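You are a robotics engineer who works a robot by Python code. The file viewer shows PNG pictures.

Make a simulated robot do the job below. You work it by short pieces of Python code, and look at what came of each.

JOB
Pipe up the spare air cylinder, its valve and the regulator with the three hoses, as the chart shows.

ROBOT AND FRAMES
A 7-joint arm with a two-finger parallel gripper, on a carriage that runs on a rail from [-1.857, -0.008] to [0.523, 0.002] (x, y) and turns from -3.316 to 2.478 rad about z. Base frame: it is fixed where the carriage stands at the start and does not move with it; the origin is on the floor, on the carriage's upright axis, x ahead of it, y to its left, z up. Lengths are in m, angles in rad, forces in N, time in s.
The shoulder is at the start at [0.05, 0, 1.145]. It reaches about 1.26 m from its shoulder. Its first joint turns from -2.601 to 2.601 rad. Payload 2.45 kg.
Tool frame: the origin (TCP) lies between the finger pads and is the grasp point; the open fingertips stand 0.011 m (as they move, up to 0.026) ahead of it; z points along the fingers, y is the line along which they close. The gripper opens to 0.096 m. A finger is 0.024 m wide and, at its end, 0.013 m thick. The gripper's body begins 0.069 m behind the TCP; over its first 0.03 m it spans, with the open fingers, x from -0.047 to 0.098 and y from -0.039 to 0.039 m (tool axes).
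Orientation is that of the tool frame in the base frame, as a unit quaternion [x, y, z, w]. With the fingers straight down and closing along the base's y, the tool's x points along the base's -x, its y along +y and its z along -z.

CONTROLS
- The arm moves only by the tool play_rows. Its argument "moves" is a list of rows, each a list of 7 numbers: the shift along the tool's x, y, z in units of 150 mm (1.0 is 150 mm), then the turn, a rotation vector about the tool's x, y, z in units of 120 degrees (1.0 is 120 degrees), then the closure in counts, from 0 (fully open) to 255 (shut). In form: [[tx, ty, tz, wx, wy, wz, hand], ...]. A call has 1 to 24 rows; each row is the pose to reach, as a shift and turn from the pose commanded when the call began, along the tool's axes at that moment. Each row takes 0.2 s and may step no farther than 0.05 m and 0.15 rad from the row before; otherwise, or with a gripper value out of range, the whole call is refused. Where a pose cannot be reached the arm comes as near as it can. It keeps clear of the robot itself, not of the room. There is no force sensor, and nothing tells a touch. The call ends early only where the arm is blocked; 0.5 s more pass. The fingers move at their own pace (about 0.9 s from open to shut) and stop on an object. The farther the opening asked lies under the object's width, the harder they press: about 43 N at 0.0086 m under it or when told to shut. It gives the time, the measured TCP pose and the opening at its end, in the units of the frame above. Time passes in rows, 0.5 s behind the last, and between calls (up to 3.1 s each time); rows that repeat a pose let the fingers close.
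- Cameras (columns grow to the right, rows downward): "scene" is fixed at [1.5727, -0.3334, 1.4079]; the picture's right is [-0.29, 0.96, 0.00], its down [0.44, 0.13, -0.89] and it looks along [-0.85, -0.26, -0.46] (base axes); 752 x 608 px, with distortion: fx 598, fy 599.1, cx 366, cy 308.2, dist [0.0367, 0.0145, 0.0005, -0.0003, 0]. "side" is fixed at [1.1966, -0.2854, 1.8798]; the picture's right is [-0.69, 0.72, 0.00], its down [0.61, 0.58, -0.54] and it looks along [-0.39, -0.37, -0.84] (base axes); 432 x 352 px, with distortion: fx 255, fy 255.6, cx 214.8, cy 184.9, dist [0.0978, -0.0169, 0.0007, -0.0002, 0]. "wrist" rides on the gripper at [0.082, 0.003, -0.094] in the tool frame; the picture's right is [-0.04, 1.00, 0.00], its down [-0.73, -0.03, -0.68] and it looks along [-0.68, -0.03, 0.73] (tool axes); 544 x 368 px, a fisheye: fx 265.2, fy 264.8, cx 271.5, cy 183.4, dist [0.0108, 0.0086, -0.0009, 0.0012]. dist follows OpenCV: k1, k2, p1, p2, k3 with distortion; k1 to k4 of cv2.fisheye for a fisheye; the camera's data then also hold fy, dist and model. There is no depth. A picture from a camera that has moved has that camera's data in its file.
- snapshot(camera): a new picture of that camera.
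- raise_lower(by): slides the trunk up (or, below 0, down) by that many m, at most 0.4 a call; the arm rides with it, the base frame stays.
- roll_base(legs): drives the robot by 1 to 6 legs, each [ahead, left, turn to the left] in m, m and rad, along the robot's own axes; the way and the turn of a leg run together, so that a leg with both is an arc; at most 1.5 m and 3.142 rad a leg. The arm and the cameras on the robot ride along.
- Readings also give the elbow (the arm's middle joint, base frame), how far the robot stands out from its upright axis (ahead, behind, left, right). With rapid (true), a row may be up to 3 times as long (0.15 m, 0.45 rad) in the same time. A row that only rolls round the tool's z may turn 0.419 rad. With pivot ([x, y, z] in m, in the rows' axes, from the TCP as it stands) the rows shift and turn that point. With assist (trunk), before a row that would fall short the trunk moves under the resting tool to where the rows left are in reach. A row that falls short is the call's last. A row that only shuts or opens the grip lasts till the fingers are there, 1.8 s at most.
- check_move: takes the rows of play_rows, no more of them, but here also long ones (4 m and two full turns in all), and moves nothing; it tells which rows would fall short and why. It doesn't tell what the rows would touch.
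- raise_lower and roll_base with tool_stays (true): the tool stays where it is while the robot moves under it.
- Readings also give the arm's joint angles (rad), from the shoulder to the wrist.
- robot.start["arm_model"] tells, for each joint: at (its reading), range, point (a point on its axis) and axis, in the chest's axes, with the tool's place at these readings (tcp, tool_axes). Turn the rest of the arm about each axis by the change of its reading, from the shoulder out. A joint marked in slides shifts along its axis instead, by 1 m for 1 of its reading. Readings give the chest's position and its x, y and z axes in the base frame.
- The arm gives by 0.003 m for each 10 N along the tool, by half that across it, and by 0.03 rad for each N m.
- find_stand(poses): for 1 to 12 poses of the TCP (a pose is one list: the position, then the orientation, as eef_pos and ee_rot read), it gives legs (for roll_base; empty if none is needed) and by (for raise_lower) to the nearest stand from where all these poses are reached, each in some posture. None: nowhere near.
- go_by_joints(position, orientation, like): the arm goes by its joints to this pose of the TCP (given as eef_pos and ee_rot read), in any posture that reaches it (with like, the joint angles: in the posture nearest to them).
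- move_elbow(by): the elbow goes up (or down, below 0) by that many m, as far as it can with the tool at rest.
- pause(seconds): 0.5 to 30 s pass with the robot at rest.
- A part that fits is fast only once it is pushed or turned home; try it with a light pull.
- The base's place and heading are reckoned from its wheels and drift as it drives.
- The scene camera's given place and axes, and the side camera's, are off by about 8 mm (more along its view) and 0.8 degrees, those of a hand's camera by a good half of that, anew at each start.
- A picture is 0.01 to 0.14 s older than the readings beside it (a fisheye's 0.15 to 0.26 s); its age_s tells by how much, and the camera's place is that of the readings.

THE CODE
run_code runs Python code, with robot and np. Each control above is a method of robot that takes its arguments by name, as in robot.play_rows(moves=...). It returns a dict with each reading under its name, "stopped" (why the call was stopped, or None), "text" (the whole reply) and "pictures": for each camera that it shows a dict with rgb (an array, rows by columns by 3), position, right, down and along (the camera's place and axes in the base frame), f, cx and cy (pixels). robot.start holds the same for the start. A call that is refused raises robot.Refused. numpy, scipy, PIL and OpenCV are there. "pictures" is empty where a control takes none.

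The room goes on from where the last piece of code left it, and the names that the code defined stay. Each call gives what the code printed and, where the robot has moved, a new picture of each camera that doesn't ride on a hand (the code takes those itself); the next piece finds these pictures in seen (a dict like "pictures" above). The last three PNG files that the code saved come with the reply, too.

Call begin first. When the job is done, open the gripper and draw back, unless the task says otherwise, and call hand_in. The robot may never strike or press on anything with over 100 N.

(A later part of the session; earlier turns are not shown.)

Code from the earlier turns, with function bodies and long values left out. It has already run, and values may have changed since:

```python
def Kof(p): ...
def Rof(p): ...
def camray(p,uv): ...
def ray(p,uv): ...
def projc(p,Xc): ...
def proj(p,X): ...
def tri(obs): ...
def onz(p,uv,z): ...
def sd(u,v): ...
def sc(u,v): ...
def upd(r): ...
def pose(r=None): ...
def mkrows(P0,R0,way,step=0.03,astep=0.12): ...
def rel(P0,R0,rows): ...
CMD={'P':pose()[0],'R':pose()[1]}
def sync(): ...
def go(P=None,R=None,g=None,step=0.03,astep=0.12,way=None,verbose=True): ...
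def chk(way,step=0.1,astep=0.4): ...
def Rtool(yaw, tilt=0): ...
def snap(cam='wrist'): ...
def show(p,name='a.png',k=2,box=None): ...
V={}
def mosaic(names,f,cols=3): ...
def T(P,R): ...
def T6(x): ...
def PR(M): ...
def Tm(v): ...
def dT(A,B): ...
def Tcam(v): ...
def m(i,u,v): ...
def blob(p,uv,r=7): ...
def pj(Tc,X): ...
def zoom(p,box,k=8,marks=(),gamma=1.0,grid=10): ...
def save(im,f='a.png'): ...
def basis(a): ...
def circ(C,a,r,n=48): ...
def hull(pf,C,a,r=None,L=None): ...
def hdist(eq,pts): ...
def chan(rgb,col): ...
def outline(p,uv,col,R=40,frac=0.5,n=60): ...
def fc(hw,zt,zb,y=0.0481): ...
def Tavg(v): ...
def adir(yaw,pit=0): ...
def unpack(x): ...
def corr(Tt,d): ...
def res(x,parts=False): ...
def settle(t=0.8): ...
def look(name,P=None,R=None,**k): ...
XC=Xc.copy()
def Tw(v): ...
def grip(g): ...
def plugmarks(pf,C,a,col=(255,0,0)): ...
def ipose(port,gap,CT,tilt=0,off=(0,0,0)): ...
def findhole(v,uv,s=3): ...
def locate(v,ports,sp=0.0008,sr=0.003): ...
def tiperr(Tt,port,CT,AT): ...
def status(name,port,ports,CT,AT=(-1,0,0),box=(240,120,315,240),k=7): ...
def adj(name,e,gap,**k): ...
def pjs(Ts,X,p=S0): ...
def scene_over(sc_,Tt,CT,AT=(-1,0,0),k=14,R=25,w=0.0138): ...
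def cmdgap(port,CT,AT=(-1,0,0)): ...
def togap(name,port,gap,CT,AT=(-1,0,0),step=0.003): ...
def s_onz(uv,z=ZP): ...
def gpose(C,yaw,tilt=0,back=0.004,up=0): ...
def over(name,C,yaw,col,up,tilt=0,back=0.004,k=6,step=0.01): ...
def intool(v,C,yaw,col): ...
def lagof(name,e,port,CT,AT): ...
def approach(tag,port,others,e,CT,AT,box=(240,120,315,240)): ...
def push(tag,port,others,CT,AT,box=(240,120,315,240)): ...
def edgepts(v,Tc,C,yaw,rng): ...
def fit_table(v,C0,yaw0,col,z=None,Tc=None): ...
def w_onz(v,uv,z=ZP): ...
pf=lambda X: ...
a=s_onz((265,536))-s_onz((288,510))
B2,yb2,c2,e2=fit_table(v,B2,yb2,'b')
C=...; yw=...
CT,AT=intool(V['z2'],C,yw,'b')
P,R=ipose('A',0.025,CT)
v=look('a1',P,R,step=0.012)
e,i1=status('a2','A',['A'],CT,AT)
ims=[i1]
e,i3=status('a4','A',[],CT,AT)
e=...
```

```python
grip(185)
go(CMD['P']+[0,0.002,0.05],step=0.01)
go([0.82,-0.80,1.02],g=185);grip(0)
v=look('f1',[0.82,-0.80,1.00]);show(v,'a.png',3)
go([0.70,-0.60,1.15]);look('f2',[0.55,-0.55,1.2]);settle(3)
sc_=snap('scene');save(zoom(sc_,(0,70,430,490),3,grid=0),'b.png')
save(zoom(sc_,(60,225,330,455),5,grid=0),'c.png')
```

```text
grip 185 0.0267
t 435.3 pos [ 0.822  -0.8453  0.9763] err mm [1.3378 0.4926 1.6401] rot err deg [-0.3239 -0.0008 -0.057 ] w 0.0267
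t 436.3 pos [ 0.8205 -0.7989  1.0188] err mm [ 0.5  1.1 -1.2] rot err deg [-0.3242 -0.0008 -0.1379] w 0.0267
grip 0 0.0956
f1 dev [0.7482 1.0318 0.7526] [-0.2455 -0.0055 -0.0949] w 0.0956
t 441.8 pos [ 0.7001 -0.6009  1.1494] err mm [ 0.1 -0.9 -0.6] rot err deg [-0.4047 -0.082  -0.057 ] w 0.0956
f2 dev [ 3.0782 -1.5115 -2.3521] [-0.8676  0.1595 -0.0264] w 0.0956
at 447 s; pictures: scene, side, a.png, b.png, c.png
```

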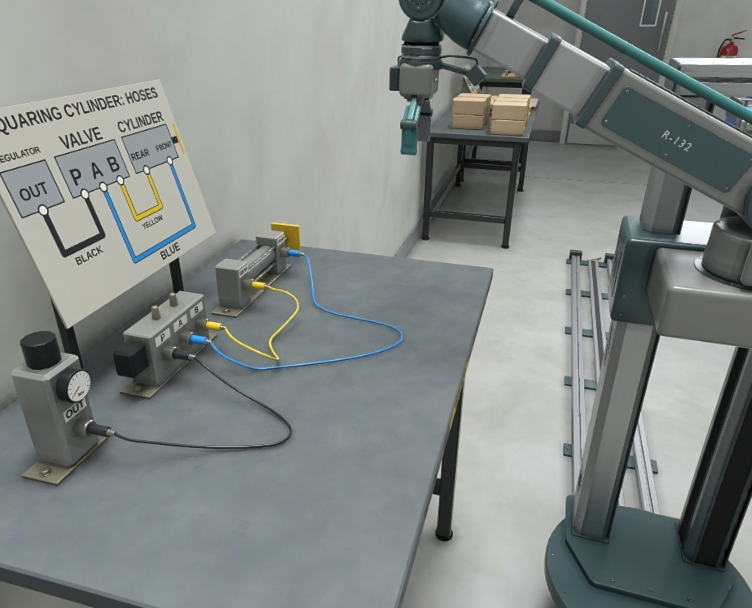

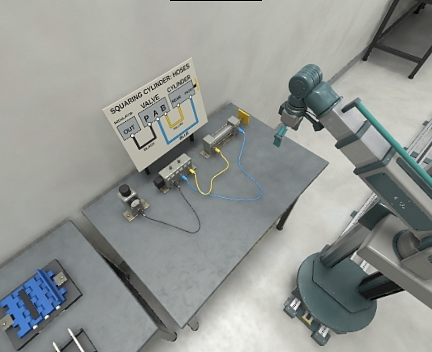

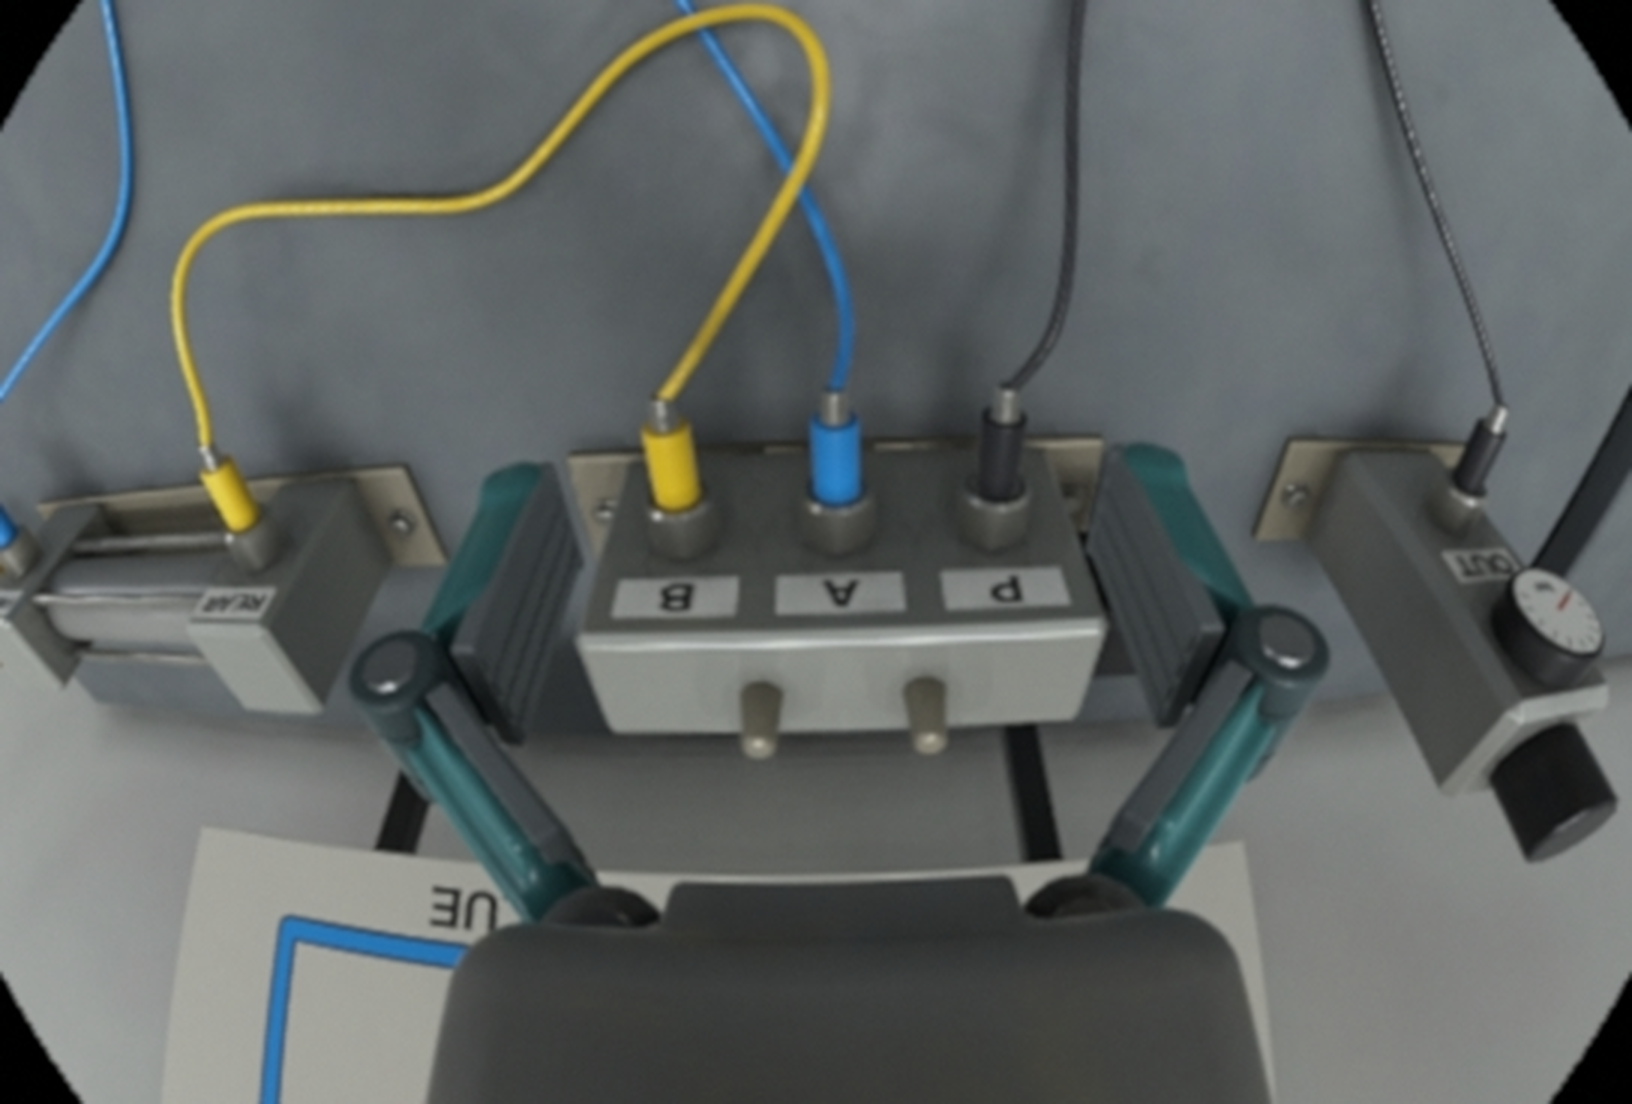

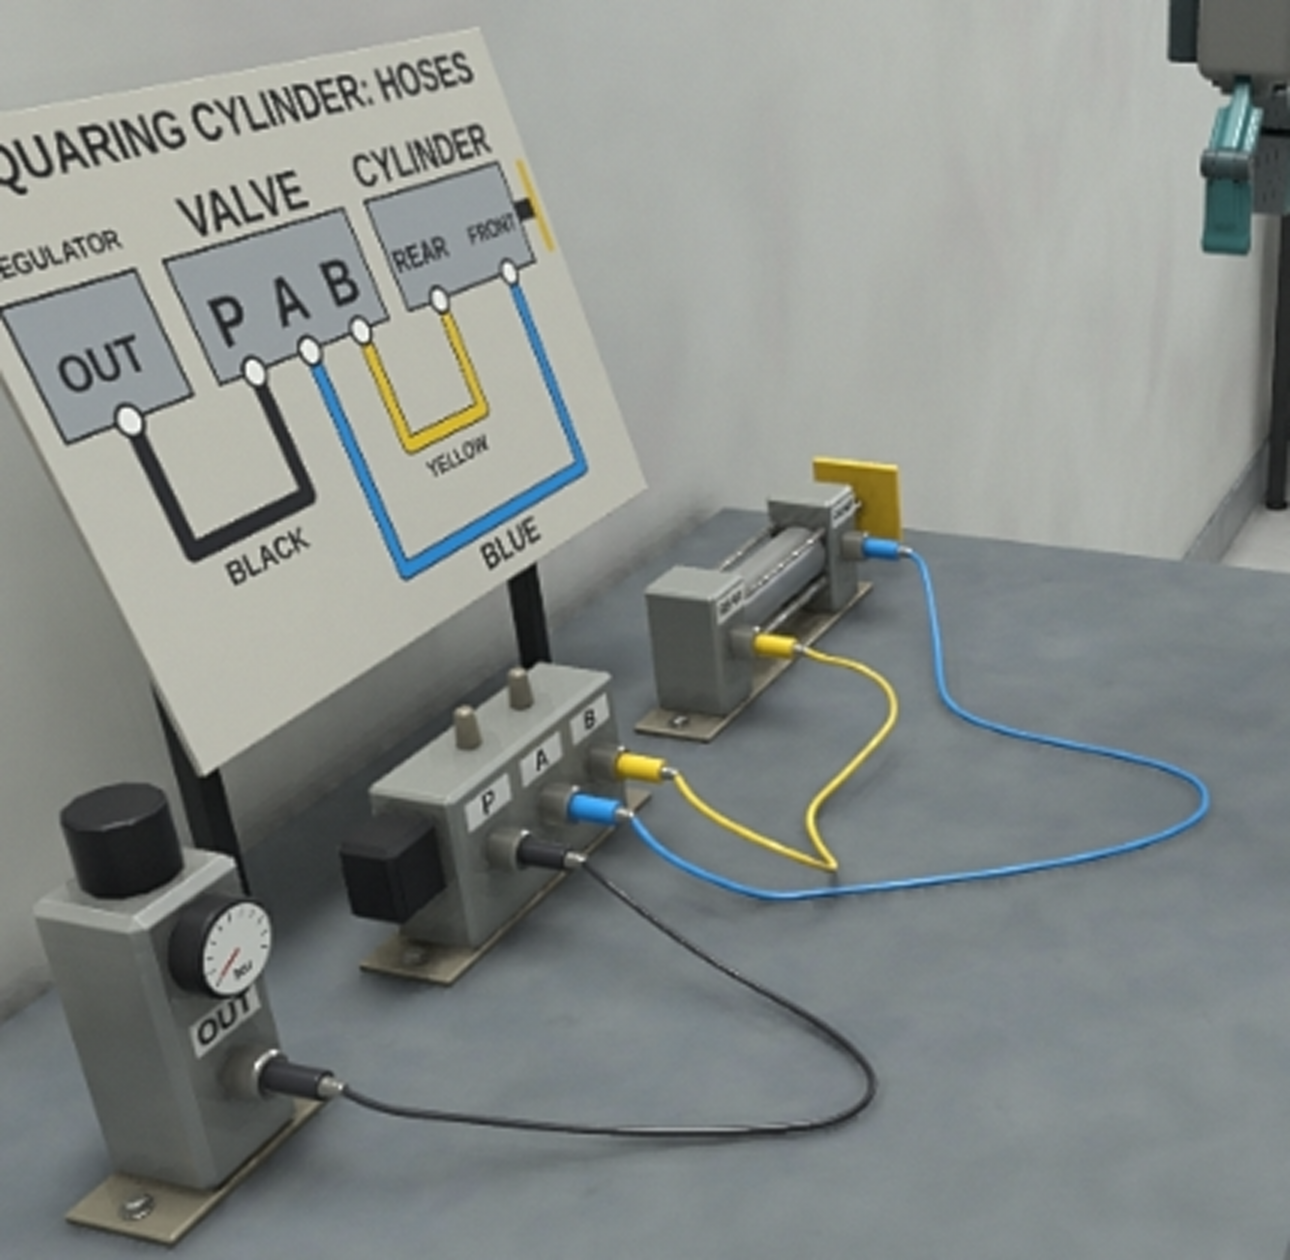

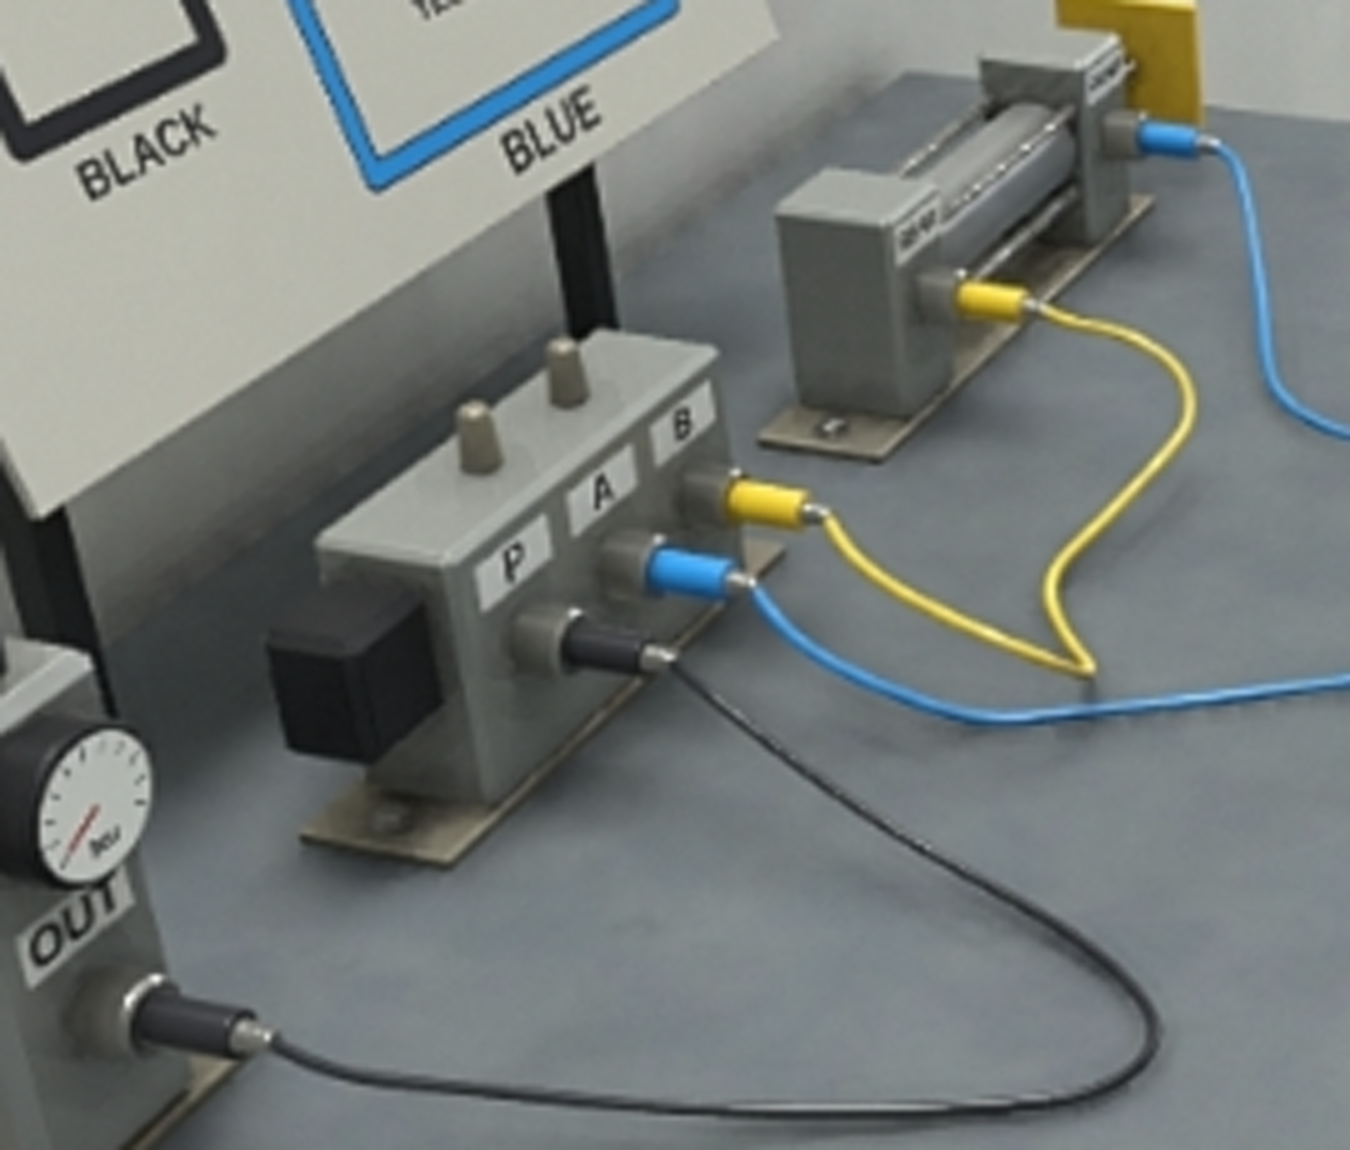

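Request:
hand_in()

```text
Handed in.
```

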